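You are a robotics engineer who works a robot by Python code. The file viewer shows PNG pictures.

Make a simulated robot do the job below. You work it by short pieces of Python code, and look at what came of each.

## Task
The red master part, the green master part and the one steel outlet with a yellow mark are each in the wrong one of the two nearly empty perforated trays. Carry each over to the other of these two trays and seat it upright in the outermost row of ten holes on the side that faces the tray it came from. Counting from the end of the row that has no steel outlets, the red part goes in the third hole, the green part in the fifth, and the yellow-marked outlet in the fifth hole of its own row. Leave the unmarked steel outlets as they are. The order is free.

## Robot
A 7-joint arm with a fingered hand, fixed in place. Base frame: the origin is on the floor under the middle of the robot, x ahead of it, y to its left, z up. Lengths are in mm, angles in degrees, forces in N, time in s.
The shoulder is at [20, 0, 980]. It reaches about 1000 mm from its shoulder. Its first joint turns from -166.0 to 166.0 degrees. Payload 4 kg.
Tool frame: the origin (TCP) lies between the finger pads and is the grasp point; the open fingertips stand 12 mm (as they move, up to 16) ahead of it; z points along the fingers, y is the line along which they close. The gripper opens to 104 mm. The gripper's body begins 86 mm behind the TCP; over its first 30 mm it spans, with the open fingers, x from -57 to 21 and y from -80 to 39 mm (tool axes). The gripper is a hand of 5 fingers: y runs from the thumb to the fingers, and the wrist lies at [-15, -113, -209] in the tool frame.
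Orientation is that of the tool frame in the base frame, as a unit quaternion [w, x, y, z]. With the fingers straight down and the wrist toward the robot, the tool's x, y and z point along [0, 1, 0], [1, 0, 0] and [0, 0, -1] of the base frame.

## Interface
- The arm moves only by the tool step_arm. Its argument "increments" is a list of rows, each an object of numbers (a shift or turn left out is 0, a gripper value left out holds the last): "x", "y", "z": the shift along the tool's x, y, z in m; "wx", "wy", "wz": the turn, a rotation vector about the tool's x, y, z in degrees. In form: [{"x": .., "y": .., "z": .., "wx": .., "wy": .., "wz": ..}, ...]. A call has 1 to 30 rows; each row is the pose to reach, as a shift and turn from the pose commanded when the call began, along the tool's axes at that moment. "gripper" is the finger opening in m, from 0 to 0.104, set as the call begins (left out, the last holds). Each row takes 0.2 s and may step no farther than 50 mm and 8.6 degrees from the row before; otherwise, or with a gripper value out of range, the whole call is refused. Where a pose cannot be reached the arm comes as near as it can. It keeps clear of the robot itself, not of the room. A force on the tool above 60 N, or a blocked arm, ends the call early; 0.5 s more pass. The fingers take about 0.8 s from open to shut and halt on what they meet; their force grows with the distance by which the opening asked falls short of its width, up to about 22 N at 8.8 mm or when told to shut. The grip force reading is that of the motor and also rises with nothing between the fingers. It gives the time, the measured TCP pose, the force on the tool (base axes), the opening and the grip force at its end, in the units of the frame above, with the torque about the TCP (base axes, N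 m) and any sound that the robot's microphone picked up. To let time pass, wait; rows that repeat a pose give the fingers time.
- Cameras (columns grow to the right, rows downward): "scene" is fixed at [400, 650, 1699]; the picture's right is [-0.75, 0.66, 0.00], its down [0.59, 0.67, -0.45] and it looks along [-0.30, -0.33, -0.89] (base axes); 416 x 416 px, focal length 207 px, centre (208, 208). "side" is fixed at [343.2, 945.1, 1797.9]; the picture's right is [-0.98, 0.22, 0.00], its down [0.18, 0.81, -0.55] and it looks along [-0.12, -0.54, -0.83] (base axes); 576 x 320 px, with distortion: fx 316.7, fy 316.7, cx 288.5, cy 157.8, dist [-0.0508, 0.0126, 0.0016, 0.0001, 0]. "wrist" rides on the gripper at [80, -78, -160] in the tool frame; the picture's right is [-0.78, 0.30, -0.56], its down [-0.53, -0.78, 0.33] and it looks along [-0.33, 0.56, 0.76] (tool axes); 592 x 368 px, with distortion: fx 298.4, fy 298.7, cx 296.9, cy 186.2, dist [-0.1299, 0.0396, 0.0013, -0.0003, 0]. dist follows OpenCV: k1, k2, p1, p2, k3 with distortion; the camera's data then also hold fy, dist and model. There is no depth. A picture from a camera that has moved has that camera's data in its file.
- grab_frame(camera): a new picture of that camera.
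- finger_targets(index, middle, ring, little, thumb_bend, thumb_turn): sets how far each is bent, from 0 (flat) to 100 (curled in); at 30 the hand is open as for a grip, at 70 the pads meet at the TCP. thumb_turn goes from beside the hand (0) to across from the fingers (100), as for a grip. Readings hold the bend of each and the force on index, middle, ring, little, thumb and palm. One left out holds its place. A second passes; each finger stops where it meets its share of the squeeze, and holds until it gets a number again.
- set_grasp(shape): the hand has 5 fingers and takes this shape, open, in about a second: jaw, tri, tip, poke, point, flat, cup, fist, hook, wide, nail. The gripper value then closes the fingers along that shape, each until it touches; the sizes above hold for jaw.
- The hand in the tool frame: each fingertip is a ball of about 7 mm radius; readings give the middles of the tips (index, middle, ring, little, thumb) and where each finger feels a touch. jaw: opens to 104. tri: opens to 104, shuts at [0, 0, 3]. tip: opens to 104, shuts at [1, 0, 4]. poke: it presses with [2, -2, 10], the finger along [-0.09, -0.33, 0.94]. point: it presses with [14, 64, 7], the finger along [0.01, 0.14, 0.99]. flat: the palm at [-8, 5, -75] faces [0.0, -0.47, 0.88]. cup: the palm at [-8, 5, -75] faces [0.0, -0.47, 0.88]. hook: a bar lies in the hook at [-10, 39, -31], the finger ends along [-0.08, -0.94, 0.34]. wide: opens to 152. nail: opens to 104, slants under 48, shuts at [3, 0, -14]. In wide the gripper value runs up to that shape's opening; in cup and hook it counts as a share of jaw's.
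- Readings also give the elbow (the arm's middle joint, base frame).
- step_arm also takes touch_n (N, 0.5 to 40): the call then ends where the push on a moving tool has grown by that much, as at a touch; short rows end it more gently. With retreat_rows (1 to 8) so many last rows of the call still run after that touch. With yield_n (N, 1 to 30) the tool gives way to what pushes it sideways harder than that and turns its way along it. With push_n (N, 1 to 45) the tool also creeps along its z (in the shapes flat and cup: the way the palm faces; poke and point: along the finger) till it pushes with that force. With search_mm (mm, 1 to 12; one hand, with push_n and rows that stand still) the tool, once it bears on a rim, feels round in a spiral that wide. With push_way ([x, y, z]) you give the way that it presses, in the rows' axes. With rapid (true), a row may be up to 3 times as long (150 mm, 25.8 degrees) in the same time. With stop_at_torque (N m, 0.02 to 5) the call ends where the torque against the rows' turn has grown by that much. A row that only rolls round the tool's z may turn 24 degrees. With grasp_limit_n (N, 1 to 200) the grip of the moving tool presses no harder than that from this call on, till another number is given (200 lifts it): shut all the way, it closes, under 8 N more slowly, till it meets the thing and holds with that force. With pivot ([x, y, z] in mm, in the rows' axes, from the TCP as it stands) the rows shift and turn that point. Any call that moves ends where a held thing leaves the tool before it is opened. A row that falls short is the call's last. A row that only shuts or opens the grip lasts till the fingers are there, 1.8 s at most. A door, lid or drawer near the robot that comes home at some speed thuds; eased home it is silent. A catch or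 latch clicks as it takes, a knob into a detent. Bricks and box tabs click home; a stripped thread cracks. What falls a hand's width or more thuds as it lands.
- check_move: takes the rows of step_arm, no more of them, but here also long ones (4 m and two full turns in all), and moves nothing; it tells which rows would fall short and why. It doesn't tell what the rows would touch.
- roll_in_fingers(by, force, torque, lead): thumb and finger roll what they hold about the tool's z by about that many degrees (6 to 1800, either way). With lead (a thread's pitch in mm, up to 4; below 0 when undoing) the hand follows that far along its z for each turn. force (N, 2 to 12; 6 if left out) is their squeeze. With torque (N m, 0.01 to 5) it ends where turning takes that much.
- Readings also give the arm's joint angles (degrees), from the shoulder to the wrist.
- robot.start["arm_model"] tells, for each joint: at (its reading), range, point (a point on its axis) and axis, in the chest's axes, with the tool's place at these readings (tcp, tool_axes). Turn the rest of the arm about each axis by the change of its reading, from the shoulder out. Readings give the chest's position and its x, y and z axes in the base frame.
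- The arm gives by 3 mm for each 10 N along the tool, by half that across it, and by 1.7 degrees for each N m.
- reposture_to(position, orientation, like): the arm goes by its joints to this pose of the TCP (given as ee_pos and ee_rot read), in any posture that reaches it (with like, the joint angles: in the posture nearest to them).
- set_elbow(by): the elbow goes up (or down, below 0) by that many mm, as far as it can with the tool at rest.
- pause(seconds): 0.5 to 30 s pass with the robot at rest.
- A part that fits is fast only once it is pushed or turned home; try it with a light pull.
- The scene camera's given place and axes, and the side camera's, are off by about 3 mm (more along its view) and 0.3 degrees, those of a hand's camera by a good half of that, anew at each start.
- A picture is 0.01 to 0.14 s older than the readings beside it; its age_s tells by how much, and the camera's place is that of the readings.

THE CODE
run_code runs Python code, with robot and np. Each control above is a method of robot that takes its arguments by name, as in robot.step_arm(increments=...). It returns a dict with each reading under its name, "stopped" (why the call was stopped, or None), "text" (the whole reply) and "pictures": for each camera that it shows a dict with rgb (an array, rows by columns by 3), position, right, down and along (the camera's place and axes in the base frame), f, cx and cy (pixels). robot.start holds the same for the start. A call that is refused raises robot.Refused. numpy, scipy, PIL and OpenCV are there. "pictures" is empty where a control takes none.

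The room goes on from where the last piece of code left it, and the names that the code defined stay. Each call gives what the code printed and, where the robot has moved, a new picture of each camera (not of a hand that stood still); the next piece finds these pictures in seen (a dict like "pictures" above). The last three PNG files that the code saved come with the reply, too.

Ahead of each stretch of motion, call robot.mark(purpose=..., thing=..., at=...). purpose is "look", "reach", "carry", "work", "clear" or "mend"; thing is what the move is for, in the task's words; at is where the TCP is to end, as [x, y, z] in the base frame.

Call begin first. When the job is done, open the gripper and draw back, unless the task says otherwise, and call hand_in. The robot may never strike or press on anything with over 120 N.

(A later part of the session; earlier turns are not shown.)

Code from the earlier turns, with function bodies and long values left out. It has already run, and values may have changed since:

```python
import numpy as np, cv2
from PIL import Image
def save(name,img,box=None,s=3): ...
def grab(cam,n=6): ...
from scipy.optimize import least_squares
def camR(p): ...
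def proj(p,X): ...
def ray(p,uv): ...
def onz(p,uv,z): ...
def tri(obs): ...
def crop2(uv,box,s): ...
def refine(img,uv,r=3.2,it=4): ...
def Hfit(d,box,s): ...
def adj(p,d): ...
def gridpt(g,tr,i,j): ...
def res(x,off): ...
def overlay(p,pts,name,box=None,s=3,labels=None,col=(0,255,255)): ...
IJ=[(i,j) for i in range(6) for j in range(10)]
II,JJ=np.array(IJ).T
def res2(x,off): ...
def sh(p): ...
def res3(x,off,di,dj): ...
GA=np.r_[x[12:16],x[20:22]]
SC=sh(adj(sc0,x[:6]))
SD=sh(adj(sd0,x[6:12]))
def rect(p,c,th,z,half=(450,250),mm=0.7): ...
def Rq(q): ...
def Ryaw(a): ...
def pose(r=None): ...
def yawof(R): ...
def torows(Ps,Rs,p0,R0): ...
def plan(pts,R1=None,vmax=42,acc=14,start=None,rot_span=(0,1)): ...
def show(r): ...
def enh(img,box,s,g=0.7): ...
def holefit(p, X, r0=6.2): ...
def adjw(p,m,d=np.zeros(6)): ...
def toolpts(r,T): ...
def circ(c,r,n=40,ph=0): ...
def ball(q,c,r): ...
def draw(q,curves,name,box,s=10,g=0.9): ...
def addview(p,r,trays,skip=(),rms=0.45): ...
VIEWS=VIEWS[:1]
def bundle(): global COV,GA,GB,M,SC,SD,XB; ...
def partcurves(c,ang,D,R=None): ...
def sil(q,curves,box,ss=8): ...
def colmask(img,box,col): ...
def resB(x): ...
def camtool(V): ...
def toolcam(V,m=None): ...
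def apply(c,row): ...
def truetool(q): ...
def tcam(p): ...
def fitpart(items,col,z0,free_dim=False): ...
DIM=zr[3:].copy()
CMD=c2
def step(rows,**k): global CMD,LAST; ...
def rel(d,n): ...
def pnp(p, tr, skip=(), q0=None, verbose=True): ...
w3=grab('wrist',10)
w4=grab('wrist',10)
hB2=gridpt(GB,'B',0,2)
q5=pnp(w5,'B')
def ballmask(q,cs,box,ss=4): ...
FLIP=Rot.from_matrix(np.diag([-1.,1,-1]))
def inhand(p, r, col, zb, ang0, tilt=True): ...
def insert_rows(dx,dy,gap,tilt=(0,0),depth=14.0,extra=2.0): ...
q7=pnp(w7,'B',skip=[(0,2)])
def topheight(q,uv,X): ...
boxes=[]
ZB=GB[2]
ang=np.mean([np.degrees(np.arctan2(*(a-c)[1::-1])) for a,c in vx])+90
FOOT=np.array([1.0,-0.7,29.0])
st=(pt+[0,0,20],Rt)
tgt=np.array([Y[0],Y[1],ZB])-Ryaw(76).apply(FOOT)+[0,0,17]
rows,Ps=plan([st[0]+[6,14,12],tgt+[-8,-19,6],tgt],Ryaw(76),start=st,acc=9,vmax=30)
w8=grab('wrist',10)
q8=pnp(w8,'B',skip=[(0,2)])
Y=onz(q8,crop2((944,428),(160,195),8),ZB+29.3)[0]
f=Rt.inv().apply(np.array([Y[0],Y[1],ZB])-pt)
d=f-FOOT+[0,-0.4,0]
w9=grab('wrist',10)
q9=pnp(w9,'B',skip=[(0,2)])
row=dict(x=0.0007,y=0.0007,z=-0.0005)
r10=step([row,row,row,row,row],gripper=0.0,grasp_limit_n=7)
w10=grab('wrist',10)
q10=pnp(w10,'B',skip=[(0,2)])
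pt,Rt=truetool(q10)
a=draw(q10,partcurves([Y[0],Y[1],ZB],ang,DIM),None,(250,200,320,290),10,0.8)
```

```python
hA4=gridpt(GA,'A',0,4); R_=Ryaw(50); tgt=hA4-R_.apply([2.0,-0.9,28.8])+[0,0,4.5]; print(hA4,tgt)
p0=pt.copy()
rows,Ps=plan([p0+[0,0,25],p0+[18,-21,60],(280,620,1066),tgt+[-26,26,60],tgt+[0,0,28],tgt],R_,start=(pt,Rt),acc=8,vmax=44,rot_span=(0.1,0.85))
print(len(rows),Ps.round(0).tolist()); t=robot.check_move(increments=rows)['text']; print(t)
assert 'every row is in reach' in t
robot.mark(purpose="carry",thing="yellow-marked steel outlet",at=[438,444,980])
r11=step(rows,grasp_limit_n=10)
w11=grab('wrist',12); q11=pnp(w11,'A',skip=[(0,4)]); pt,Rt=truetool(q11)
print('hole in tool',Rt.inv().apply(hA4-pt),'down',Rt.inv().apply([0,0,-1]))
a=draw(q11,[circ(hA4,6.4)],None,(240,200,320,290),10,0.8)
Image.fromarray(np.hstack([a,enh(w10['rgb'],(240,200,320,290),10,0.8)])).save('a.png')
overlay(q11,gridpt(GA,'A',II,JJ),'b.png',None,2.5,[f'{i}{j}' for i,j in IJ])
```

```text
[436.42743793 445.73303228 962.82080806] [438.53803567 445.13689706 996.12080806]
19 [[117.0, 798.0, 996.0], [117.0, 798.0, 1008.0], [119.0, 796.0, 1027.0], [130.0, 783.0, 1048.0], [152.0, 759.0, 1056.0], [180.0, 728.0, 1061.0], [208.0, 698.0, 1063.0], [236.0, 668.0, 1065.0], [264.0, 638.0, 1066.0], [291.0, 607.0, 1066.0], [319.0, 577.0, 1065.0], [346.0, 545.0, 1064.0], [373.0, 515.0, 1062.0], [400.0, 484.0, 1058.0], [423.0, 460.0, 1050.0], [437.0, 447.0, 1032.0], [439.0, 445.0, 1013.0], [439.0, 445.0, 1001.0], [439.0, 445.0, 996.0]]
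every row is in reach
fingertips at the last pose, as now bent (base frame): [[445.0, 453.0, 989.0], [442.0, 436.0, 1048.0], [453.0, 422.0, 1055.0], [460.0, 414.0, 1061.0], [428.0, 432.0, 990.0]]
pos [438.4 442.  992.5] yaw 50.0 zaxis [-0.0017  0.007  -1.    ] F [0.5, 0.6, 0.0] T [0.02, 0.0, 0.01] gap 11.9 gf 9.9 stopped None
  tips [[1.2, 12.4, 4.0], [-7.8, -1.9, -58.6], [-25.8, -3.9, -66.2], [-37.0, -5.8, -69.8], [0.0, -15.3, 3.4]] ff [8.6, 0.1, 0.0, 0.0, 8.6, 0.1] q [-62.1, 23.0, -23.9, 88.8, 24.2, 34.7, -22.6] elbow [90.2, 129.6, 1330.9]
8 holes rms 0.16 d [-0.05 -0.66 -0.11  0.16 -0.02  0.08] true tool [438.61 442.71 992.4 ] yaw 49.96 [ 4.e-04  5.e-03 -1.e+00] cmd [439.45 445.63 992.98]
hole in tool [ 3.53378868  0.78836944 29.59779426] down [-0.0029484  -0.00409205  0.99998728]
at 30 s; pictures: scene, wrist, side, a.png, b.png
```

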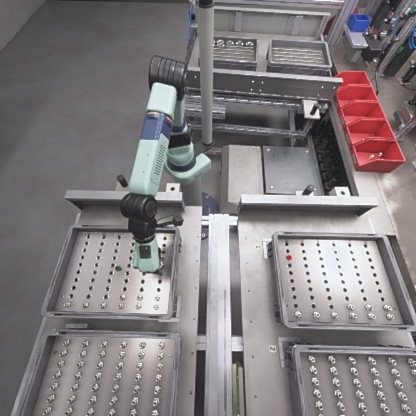

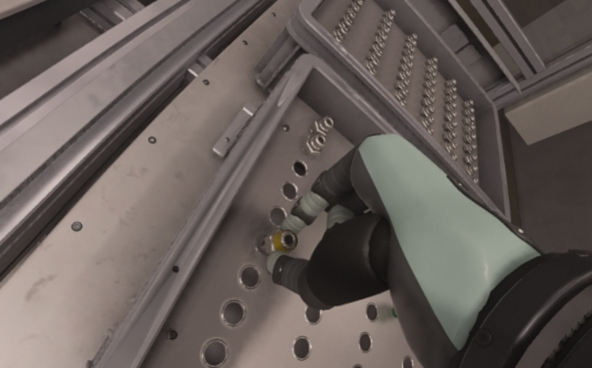

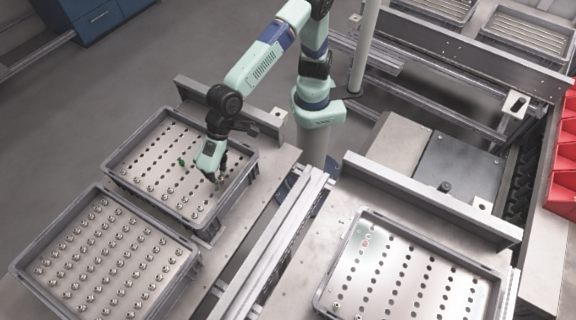

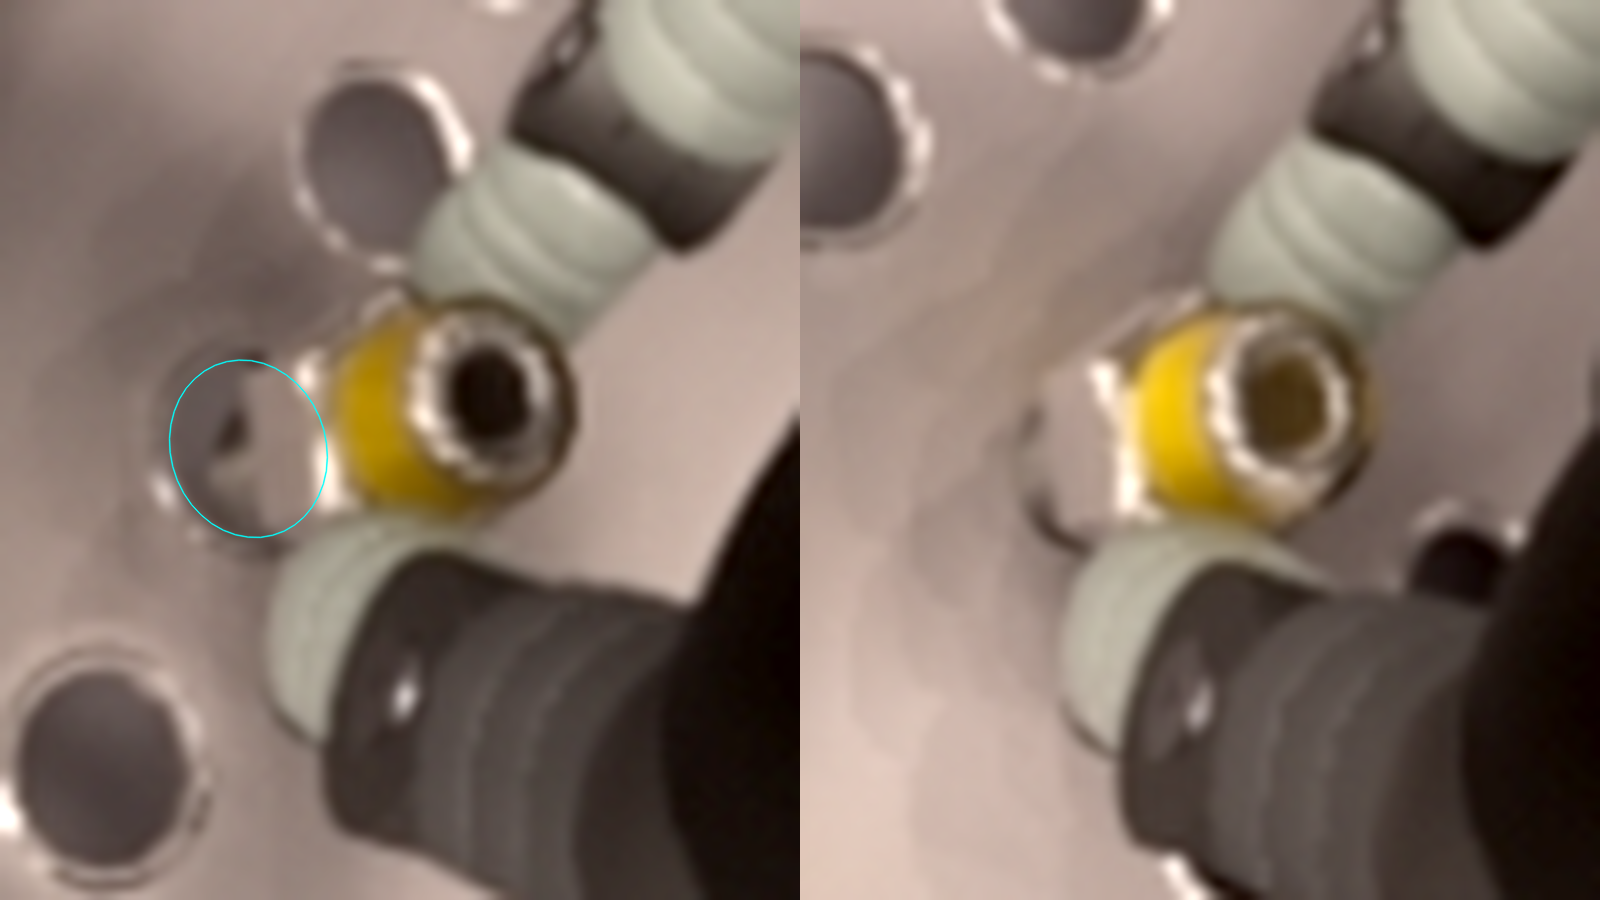

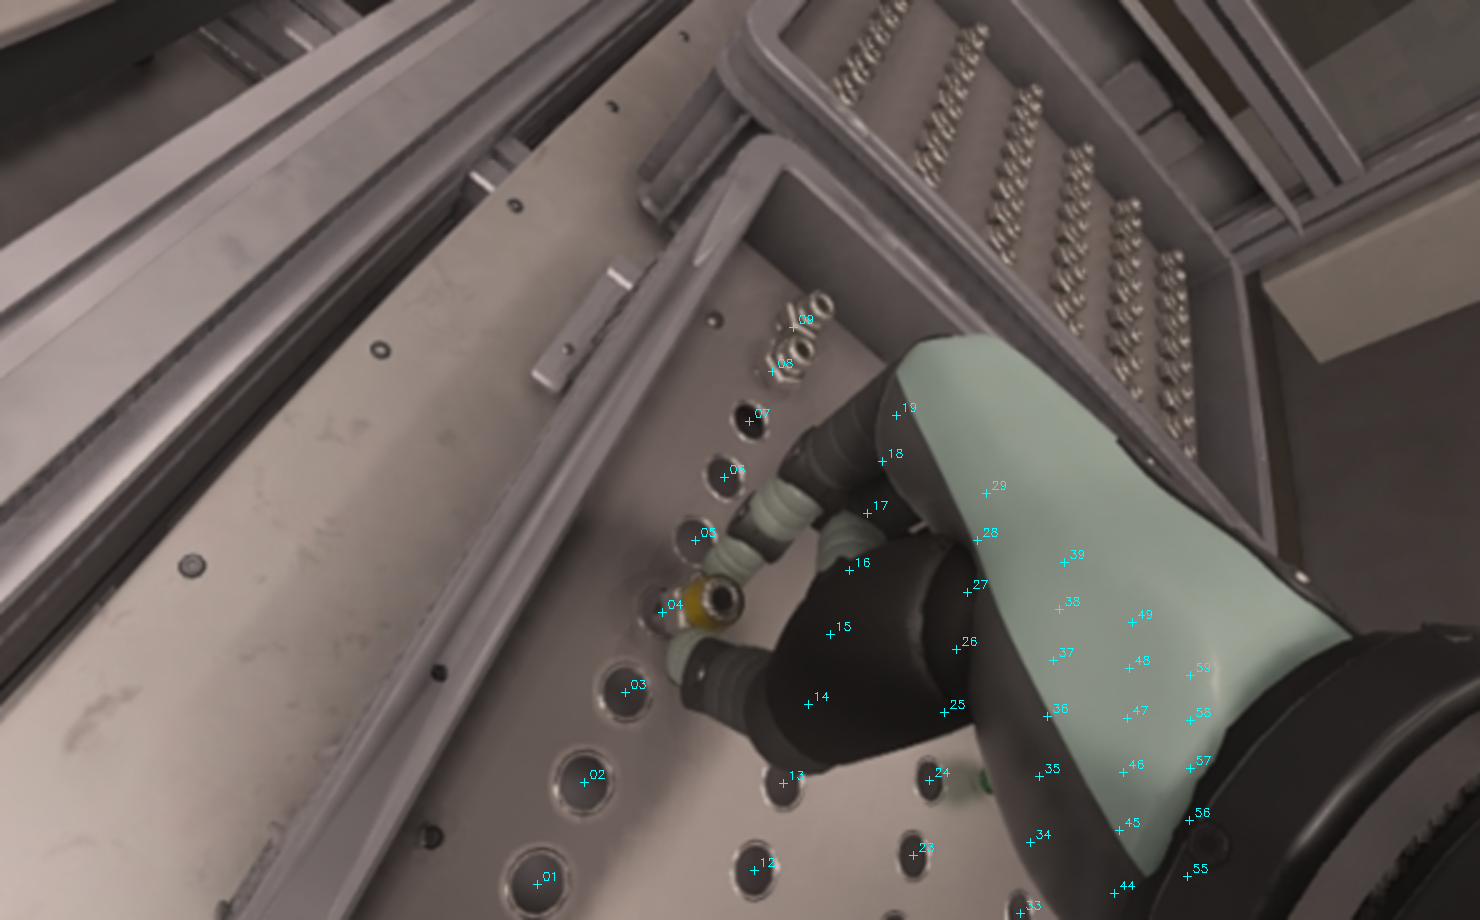

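```python
def enh2(img,box,s,lo,hi):
    a=cv2.resize(img[box[1]:box[3],box[0]:box[2]].astype(np.float32),None,fx=s,fy=s,interpolation=cv2.INTER_CUBIC); return (255*np.clip((a-lo)/(hi-lo),0,1)).astype(np.uint8)
def draw2(q,curves,box,s,lo,hi):
    im=enh2(q['rgb'],box,s,lo,hi).copy()
    for C in curves:
        uv=(proj(q,C)-np.array(box[:2])+0.5)*s-0.5; cv2.polylines(im,[np.round(uv*8).astype(np.int32)],True,(0,255,255),1,cv2.LINE_AA,3)
    return im
w11=grab('wrist',24); q11=pnp(w11,'A',skip=[(0,4)]); pt,Rt=truetool(q11)
b=(252,224,302,260)
cur=partcurves([1.6,-0.9,28.8],30,DIM,FLIP)
top_=np.hstack([enh2(w11['rgb'],b,15,40,170),draw2(tcam(w11),cur,b,15,40,170)])
bot=np.hstack([enh2(w10['rgb'],b,15,40,170),draw2(tcam(w10),cur,b,15,40,170)])
Image.fromarray(np.vstack([top_,bot])).save('a.png')
print(tri([(q5,crop2((396,146),boxes[0],13)),(q8,crop2((940,429),(160,195),8)),(q9,crop2((397,381),(250,200),10)),(SD,crop2((259/20,220/20),(0,0),1)*0+np.array([352+259/20-0.5,262+220/20-0.5]))]))
```

```text
8 holes rms 0.16 d [-0.05 -0.66 -0.11  0.16 -0.02  0.08] true tool [438.61 442.71 992.41] yaw 49.96 [ 4.e-04  5.e-03 -1.e+00] cmd [439.45 445.63 992.98]
(array([114.92097985, 798.48558673, 992.8389885 ]), [array([-0.14,  0.66]), array([-0.26, -0.07]), array([ 0.78, -0.4 ]), array([0.14, 0.03])])
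at 30 s; pictures: a.png
```

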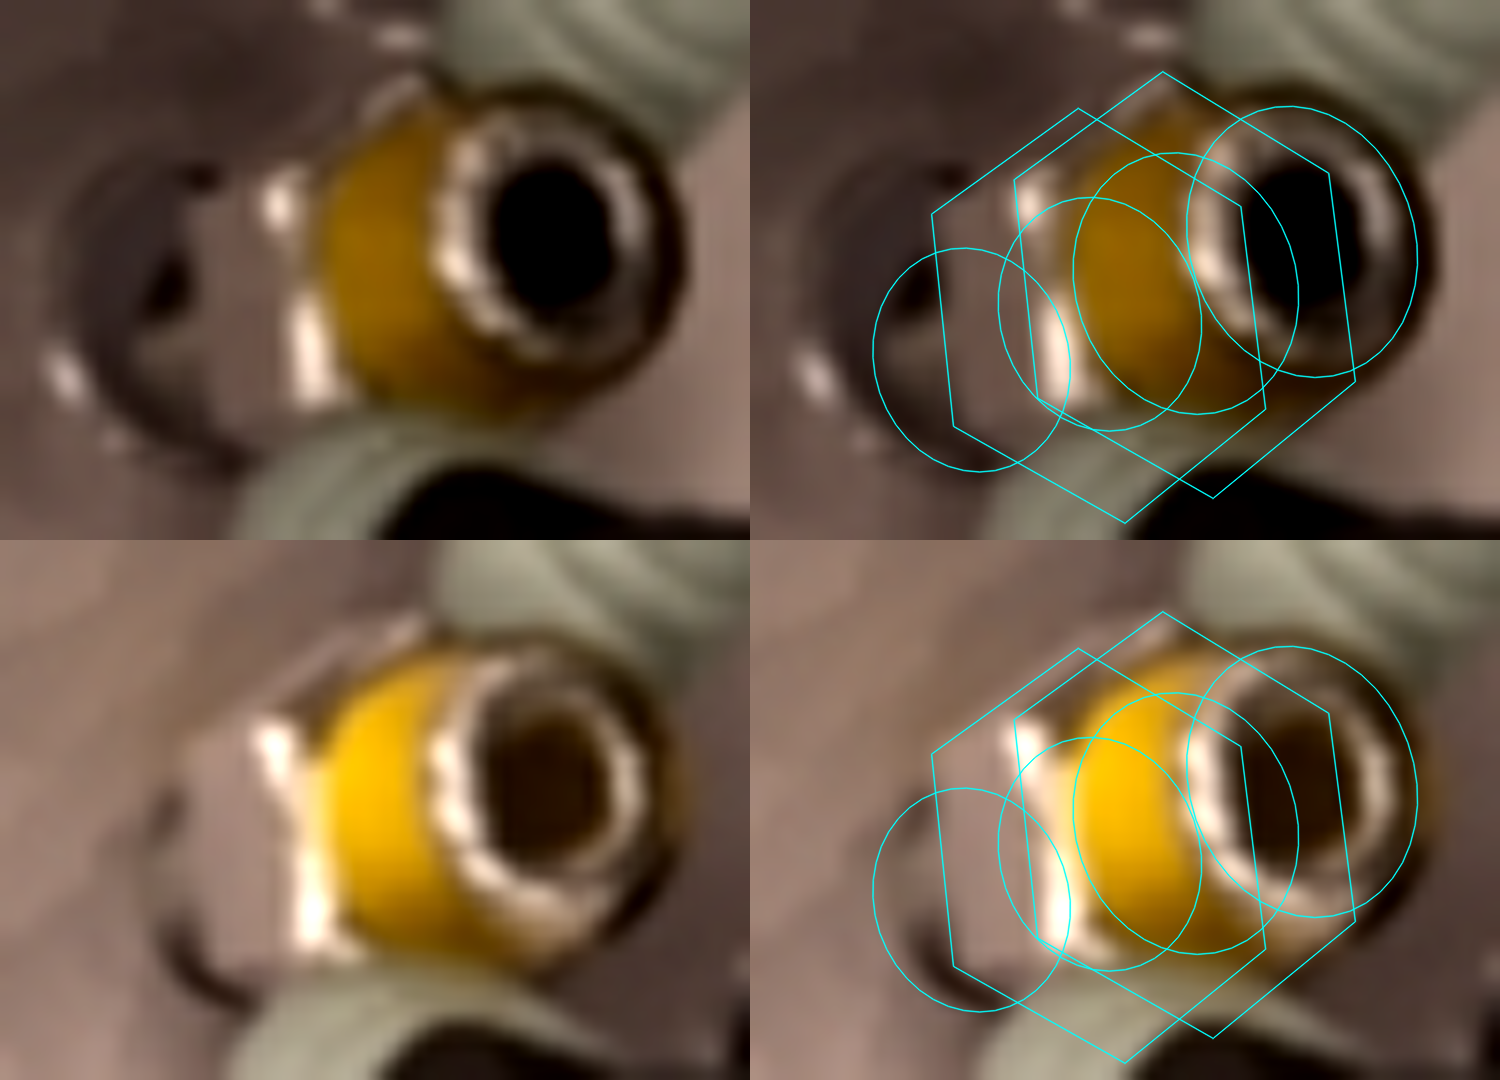

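```python
def drop_rows(dx,dy,gap,tilt=(0,0),depth=12.0,lift=0.0):
    zs=[-lift,-lift,gap*0.6,gap+0.6,gap+2,gap+4.5,gap+7,gap+9.3]+list(np.arange(gap+depth-1.5,gap+depth+2.6,0.9)); fr=[0.6]+[1]*(len(zs)-1)
    return [dict(x=float((dx*f+tilt[0]*(z_-gap))/1000),y=float((dy*f+tilt[1]*(z_-gap))/1000),z=float(z_/1000)) for z_,f in zip(zs,fr)]
robot.mark(purpose="carry",thing="yellow-marked steel outlet",at=[438,445,980])
r12=step(drop_rows(1.9,1.4,0.8,(-0.003,-0.004),lift=0.3),touch_n=3)
w12=grab('wrist',12); q12=pnp(w12,'A',skip=[(0,4)]); pt,Rt=truetool(q12)
print('hole in tool',Rt.inv().apply(hA4-pt))
_=draw(q12,partcurves(hA4-[0,0,DIM[1]],50,DIM)[2:],'a.png',(230,195,325,295),10,0.8)
```

```text
pos [437.7 446.  979.1] yaw 50.0 zaxis [-0.0017  0.007  -1.    ] F [0.2, 0.4, -0.6] T [0.02, -0.01, -0.01] gap 13.0 gf 9.9 stopped None
  tips [[1.2, 12.4, 4.0], [-7.8, -1.9, -58.6], [-25.8, -3.9, -66.2], [-37.0, -5.8, -69.8], [0.8, -14.0, 2.2]] ff [9.3, 0.1, 0.0, 0.1, 9.3, 0.0] q [-63.0, 24.1, -24.8, 89.6, 26.1, 33.1, -23.9] elbow [88.3, 139.3, 1327.8]
6 holes rms 0.14 d [-0.09 -0.51  0.07  0.08 -0.05 -0.02] true tool [437.92 445.96 979.12] yaw 49.94 [ 6.0e-04  5.4e-03 -1.0e+00] cmd [438.85 447.96 978.09]
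hole in tool [ 0.9475021  -1.21153221 16.29393844]
at 33 s; pictures: scene, wrist, side, a.png
```

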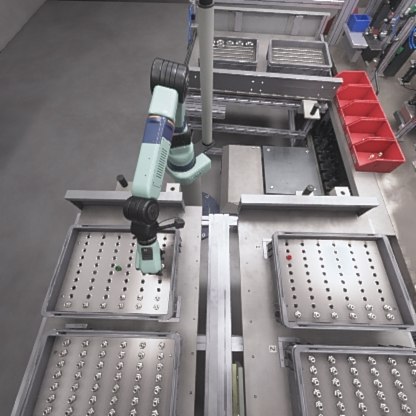

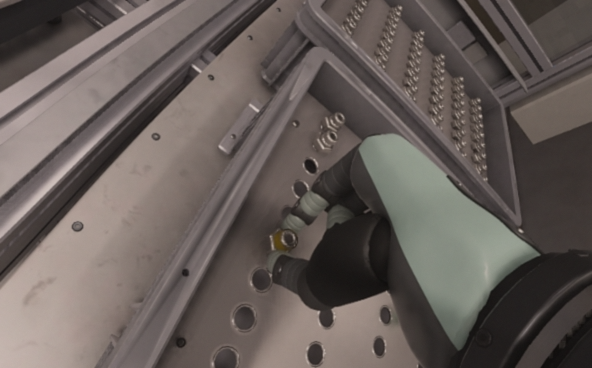

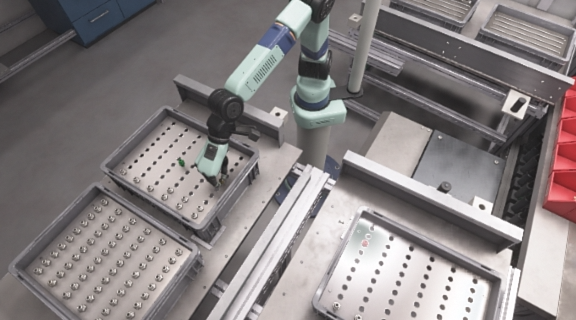

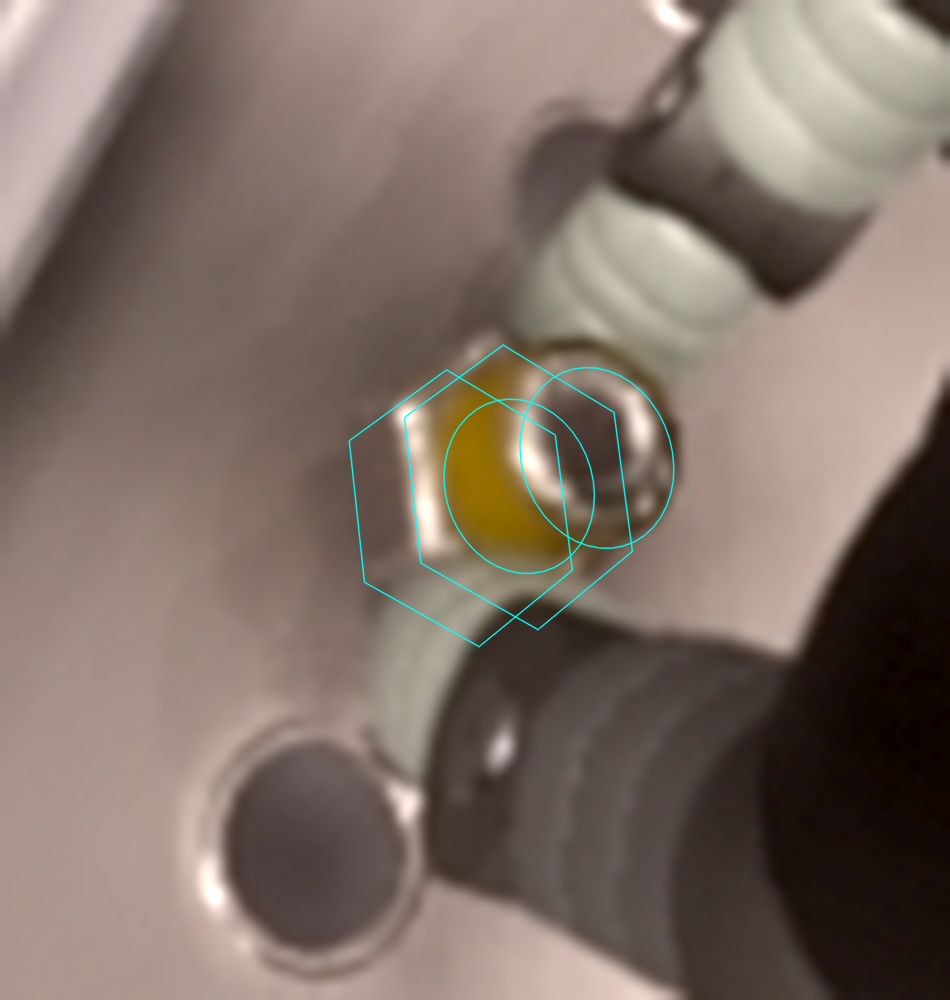

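```python
q=VIEWS[1]['q']; bx=(293,218,315,245); mk=colmask(q['rgb'],bx,'green'); ZA=GA[2]
best=[]
for a0 in (0,20,40):
    f=lambda z:(sil(q,partcurves([z[0],z[1],ZA],z[2],DIM),bx)-mk).ravel()
    z0=np.array([548.5,358.3,a0]); o=least_squares(lambda d:f(z0+d-100),np.full(3,100.),diff_step=0.002,loss='soft_l1',f_scale=0.3); best.append((o.cost,z0+o.x-100)); print(best[-1])
zg=min(best,key=lambda a:a[0])[1]
print(tri([(SC,crop2((530,470),(30,190),6)),(SD,crop2((606,475),(95,95),7)),(VIEWS[0]['q'],crop2((665,12),(240,0),7))]))
_=draw(q,partcurves([zg[0],zg[1],ZA],zg[2],DIM),'a.png',(288,212,333,250),20,0.8)
```

```text
(np.float64(3.638890013694763), array([551.98760093, 357.17097558,  22.98574582]))
(np.float64(3.6359097254276276), array([551.88514893, 357.16902769,  22.31595279]))
(np.float64(3.627219078540802), array([551.90114702, 357.1964717 ,  23.78326351]))
(array([549.1254917 , 358.25109992, 980.48543336]), [array([-0.05,  0.12]), array([ 0.06, -0.17]), array([-0.14,  0.02])])
at 33 s; pictures: a.png
```

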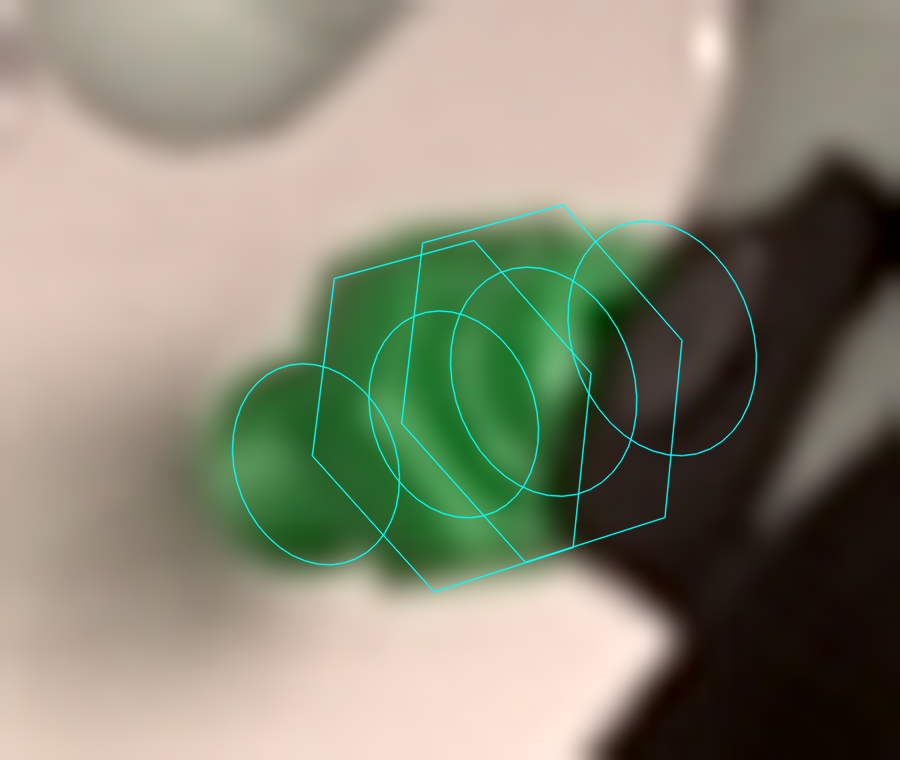

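```python
pt,Rt=truetool(q12)
robot.mark(purpose="clear",thing="yellow-marked steel outlet",at=[438,446,999])
r=step([dict(x=0)]+[dict(z=-a/1000) for a in (3,10,20)],gripper=0.027)
st=(pt+[0,0,20],Ryaw(50.0))
Gp=np.array([549.3,357.8,ZA]); FOOT=np.array([1.1,-0.7,28.9])
tgt=Gp-Ryaw(76).apply(FOOT)+[0,0,17]
robot.mark(purpose="reach",thing="green master part",at=tgt.round().tolist())
rows,Ps=plan([st[0]+[13,-10,16],tgt+[-14,11,11],tgt],Ryaw(76),start=st,acc=9,vmax=32); print(Ps.round(0).tolist())
r13=step(rows)
w13=grab('wrist',10); q13=pnp(w13,'A',skip=[(0,4)]); pt,Rt=truetool(q13)
ZP=ZA; c=proj(q13,Gp+[0,0,15])[0]; bx=(int(c[0])-22,int(c[1])-18,int(c[0])+22,int(c[1])+14)
zg,cst=fitpart([(q13,bx)],'green',[549.3,357.8,16]); print(zg,cst)
print('foot in tool',Rt.inv().apply(np.array([zg[0],zg[1],ZA])-pt))
_=draw(q13,partcurves([zg[0],zg[1],ZA],zg[2],DIM),'a.png',(232,190,332,300),10,0.8)
```

```text
pos [436.2 446.5 997.9] yaw 50.0 zaxis [-0.0017  0.007  -1.    ] F [-1.2, 0.8, -0.8] T [0.02, -0.01, 0.0] gap 29.7 gf 0.1 stopped None
  tips [[0.5, 21.3, 4.3], [-8.8, -4.2, -47.1], [-25.6, -7.4, -55.5], [-35.9, -8.1, -61.6], [0.2, -22.5, 3.3]] ff [0.0, 0.0, 0.1, 0.0, 0.0, 0.0] q [-63.6, 23.1, -25.6, 87.9, 24.5, 35.7, -22.2] elbow [88.0, 135.2, 1326.6]
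[[440.0, 444.0, 1003.0], [446.0, 440.0, 1012.0], [461.0, 428.0, 1016.0], [482.0, 412.0, 1018.0], [504.0, 395.0, 1019.0], [525.0, 378.0, 1020.0], [540.0, 366.0, 1019.0], [548.0, 360.0, 1012.0], [551.0, 358.0, 1009.0]]
pos [ 549.5  356.8 1006.6] yaw 75.9 zaxis [-0.0017  0.0022 -1.    ] F [-0.1, 0.1, -0.5] T [-0.02, 0.04, 0.01] gap 29.7 gf 0.0 stopped None
  tips [[0.5, 21.3, 4.3], [-8.8, -4.2, -47.1], [-25.6, -7.4, -55.5], [-35.9, -8.1, -61.6], [0.2, -22.5, 3.3]] ff [0.1, 0.0, 0.0, 0.0, 0.1, 0.1] q [-33.2, 32.4, -13.0, 71.2, 42.4, 59.3, -68.8] elbow [192.7, 115.5, 1302.3]
26 holes rms 0.15 d [-0.84 -0.32  0.11  0.08 -0.2   0.05] true tool [ 550.18  356.43 1007.34] yaw 75.80 [-5.e-04  1.e-03 -1.e+00] cmd [ 551.48  359.91 1006.72]
[549.89896956 357.73625529  15.00645704] 8.499939819574356
foot in tool [ 0.56270844  1.16333598 44.52555803]
at 38 s; pictures: scene, wrist, side, a.png
```

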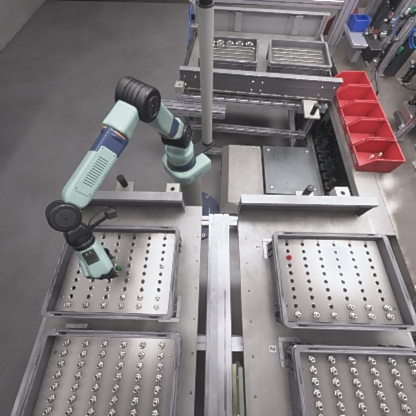

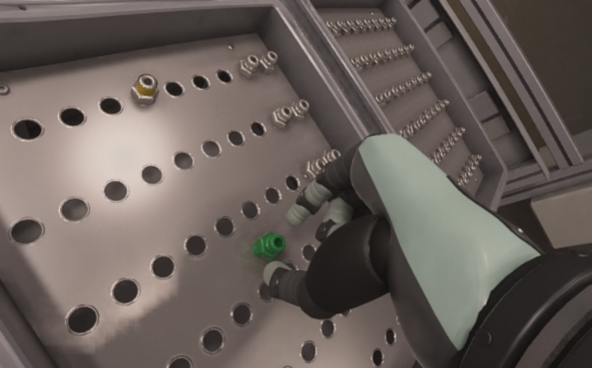

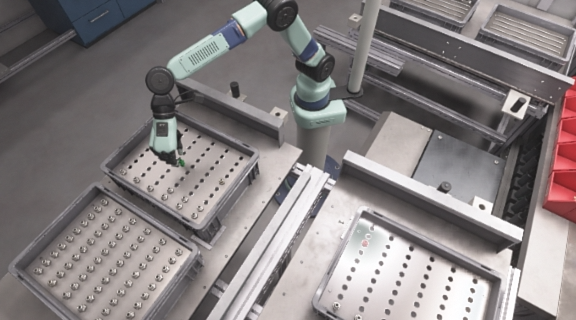

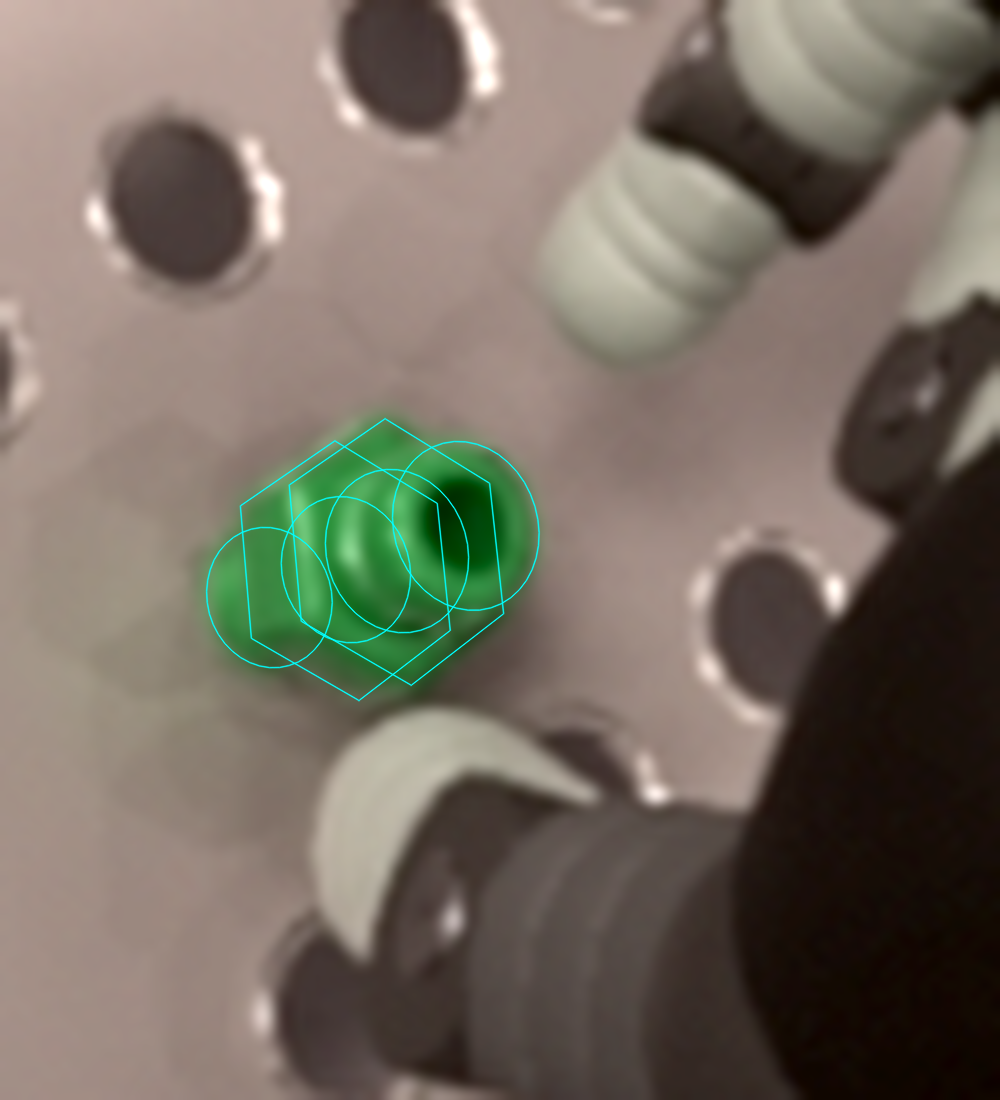

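```python
Gp=np.array([zg[0]-0.15,zg[1]+0.15,ZA]); f=Rt.inv().apply(Gp-pt); d=f-FOOT; print(f,d)
robot.mark(purpose="reach",thing="green master part",at=[551,358,992])
r14=step(rel(d,4),gripper=0.023)
w14=grab('wrist',10); q14=pnp(w14,'A',skip=[(0,4)]); pt,Rt=truetool(q14)
f=Rt.inv().apply(Gp-pt); print('foot in tool',f)
z_,cur,c=inhand(w14,r14,'green',f[2],30,False); print(z_.round(2),c)
a=draw(tcam(w14),cur,None,(250,200,320,290),10,0.8)
Image.fromarray(np.hstack([a,enh(w3['rgb'],(250,200,320,290),10,0.8)])).save('a.png')
```

```text
[ 0.74491815  1.27196181 44.52578915] [-0.35508185  1.97196181 15.62578915]
pos [550.3 359.1 993. ] yaw 75.9 zaxis [-0.0017  0.0022 -1.    ] F [0.8, 0.0, 0.1] T [-0.02, 0.01, 0.03] gap 21.7 gf 0.1 stopped None
  tips [[0.9, 18.8, 4.1], [-8.8, -4.2, -47.1], [-25.6, -7.4, -55.5], [-35.9, -8.1, -61.6], [0.7, -19.1, 2.6]] ff [0.1, 0.1, 0.0, 0.1, 0.0, 0.0] q [-33.1, 33.2, -12.4, 72.3, 42.9, 57.5, -69.8] elbow [196.1, 113.3, 1299.8]
23 holes rms 0.13 d [ 0.45 -0.47 -0.88 -0.03 -0.24 -0.05] true tool [550.7  358.68 992.28] yaw 75.70 [ 9.e-04  8.e-04 -1.e+00] cmd [552.25 361.84 991.1 ]
foot in tool [ 0.74722122 -1.03314961 29.46177066]
[ 0.61 -0.8  27.38 -0.06 -0.05] 8.058441436629924
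at 39 s; pictures: scene, wrist, side, a.png
```

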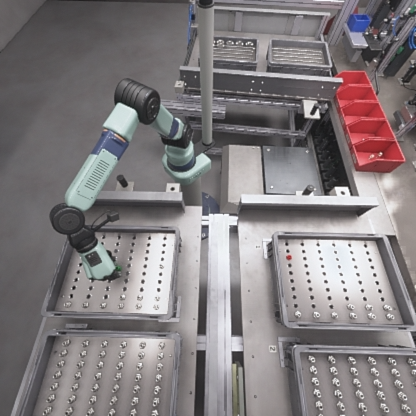

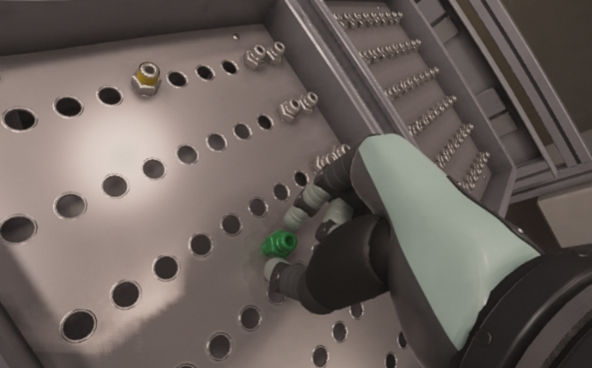

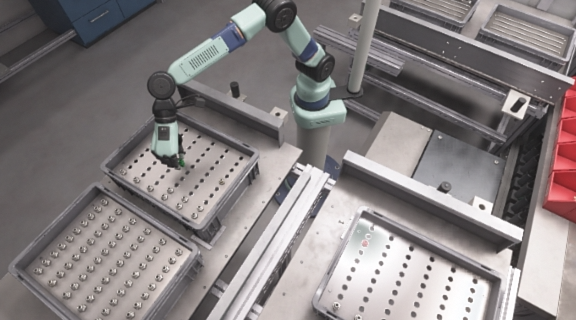

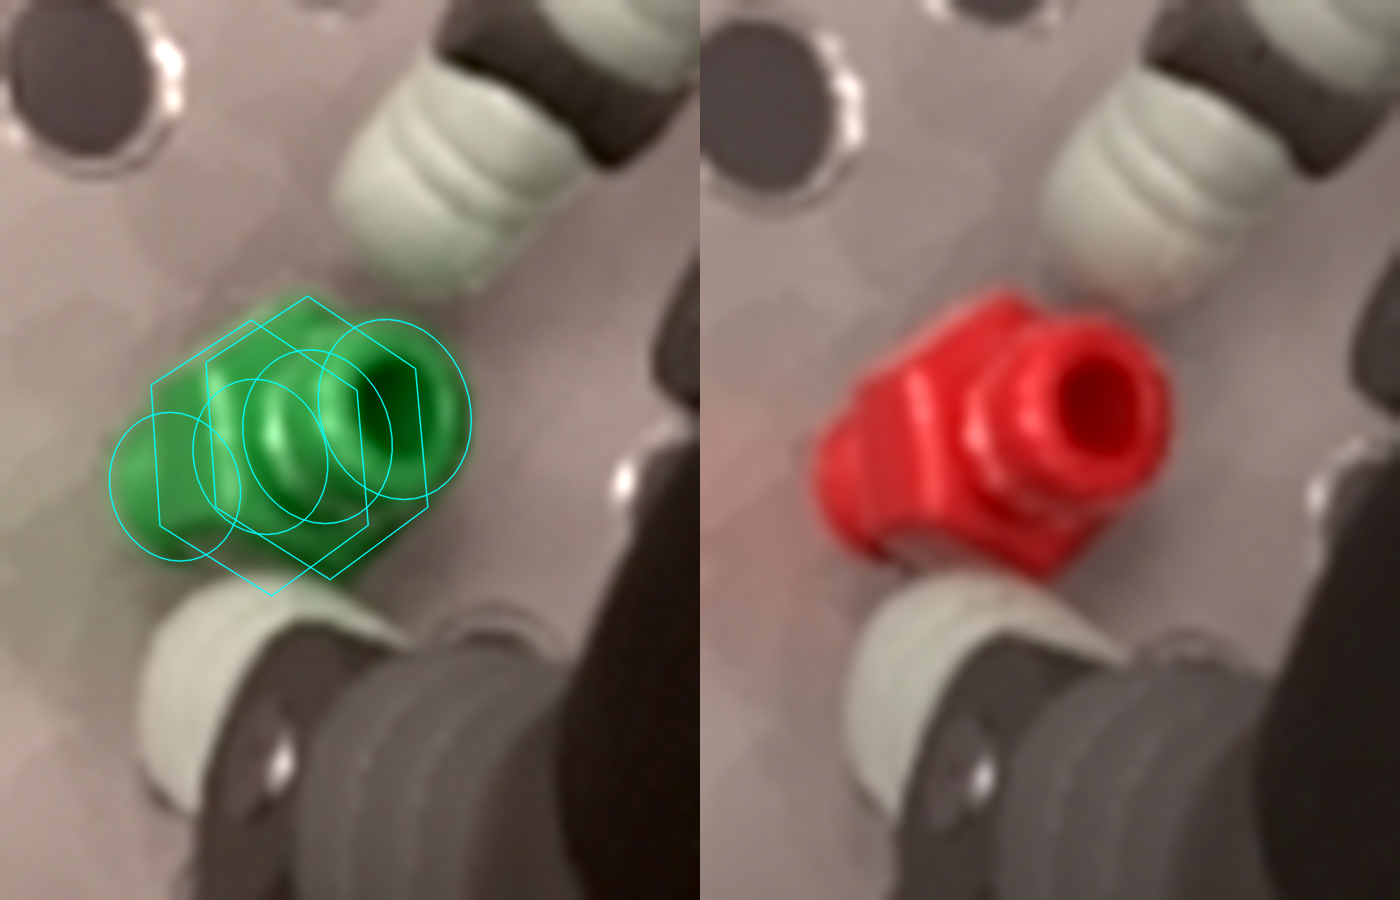

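```python
r15=step([dict(x=0)],gripper=0.0,grasp_limit_n=7); print(r15['text'])
w15=grab('wrist',10); q15=pnp(w15,'A',skip=[(0,4)]); pt,Rt=truetool(q15)
f=Rt.inv().apply(Gp-pt); print('foot in tool',f)
z_,cur,c=inhand(w15,r15,'green',f[2],30,True); print(z_.round(2),c)
a=draw(tcam(w15),cur,None,(250,200,320,290),10,0.8)
Image.fromarray(np.hstack([a,enh(w4['rgb'],(250,200,320,290),10,0.8)])).save('a.png')
print('cmd z axis',CMD[1].as_matrix()[:,2],yawof(CMD[1]))
print('yellow top', end=' '); print(proj(q15,hA4+[0,0,17.2]))
_=draw(q15,partcurves(hA4-[0,0,DIM[1]],50,DIM)[2:],'b.png',(110,45,190,115),10,0.8)
```

```text
pos [550.2 359.2 992.8] yaw 75.9 zaxis [-0.0017  0.0022 -1.    ] F [0.2, -1.0, 0.7] T [0.0, 0.01, 0.02] gap 12.0 gf 6.9 stopped None
  tips [[1.2, 13.2, 3.6], [-8.6, -2.7, -54.1], [-24.9, -6.8, -60.9], [-36.8, -7.6, -66.9], [0.3, -13.5, 3.6]] ff [6.4, 0.0, 0.0, 0.0, 6.3, 0.0] q [-33.1, 33.2, -12.4, 72.4, 43.0, 57.5, -69.8] elbow [196.1, 113.3, 1299.8]
time_s: 40.4
ee_pos: [550.2, 359.2, 992.8]
ee_rot: [-0.001, 0.123, 0.992, 0.001]
contact_force: [0.2, -1.0, 0.7]
mean force: [0.07, 0.13, 0.06]
ft_torque: [0.0, 0.01, 0.02]
finger_gap: 12.0
gripper_force: 6.9
shape: tip
bend: [65.0, 97.0, 99.0, 100.0, 65.0, 100.0]
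finger forces: [6.4, 0.0, 0.0, 0.0, 6.3, 0.0]
fingertips: [[1.2, 13.2, 3.6], [-8.6, -2.7, -54.1], [-24.9, -6.8, -60.9], [-36.8, -7.6, -66.9], [0.3, -13.5, 3.6]]
touch: [[0.6, 8.1, 3.5], -, -, -, [-0.6, -8.4, 4.0]]
joint angles: [-33.1, 33.2, -12.4, 72.4, 43.0, 57.5, -69.8]
elbow: [196.1, 113.3, 1299.8]
joints allow a turn about the tool's z of: [160.0, -70.0]
chest position: [0.4, -1.0, 979.4]
chest axes: [[1.0, 0.0, 0.0], [0.0, 1.0, 0.0], [0.0, 0.0, 1.0]]
24 holes rms 0.17 d [ 0.72 -0.58 -1.   -0.02 -0.18 -0.02] true tool [550.62 358.76 991.95] yaw 75.74 [-4.e-04  9.e-04 -1.e+00] cmd [552.25 361.84 991.1 ]
foot in tool [ 0.61724473 -1.08256664 29.12797258]
[ 0.32 -0.05 31.62 -0.67 -1.56] 4.6433755946580755
cmd z axis [-0.00325147  0.00698651 -0.99997031] 75.94762910262918
yellow top [[150.08550733  71.05285039]]
at 40 s; pictures: scene, wrist, side, a.png, b.png
```

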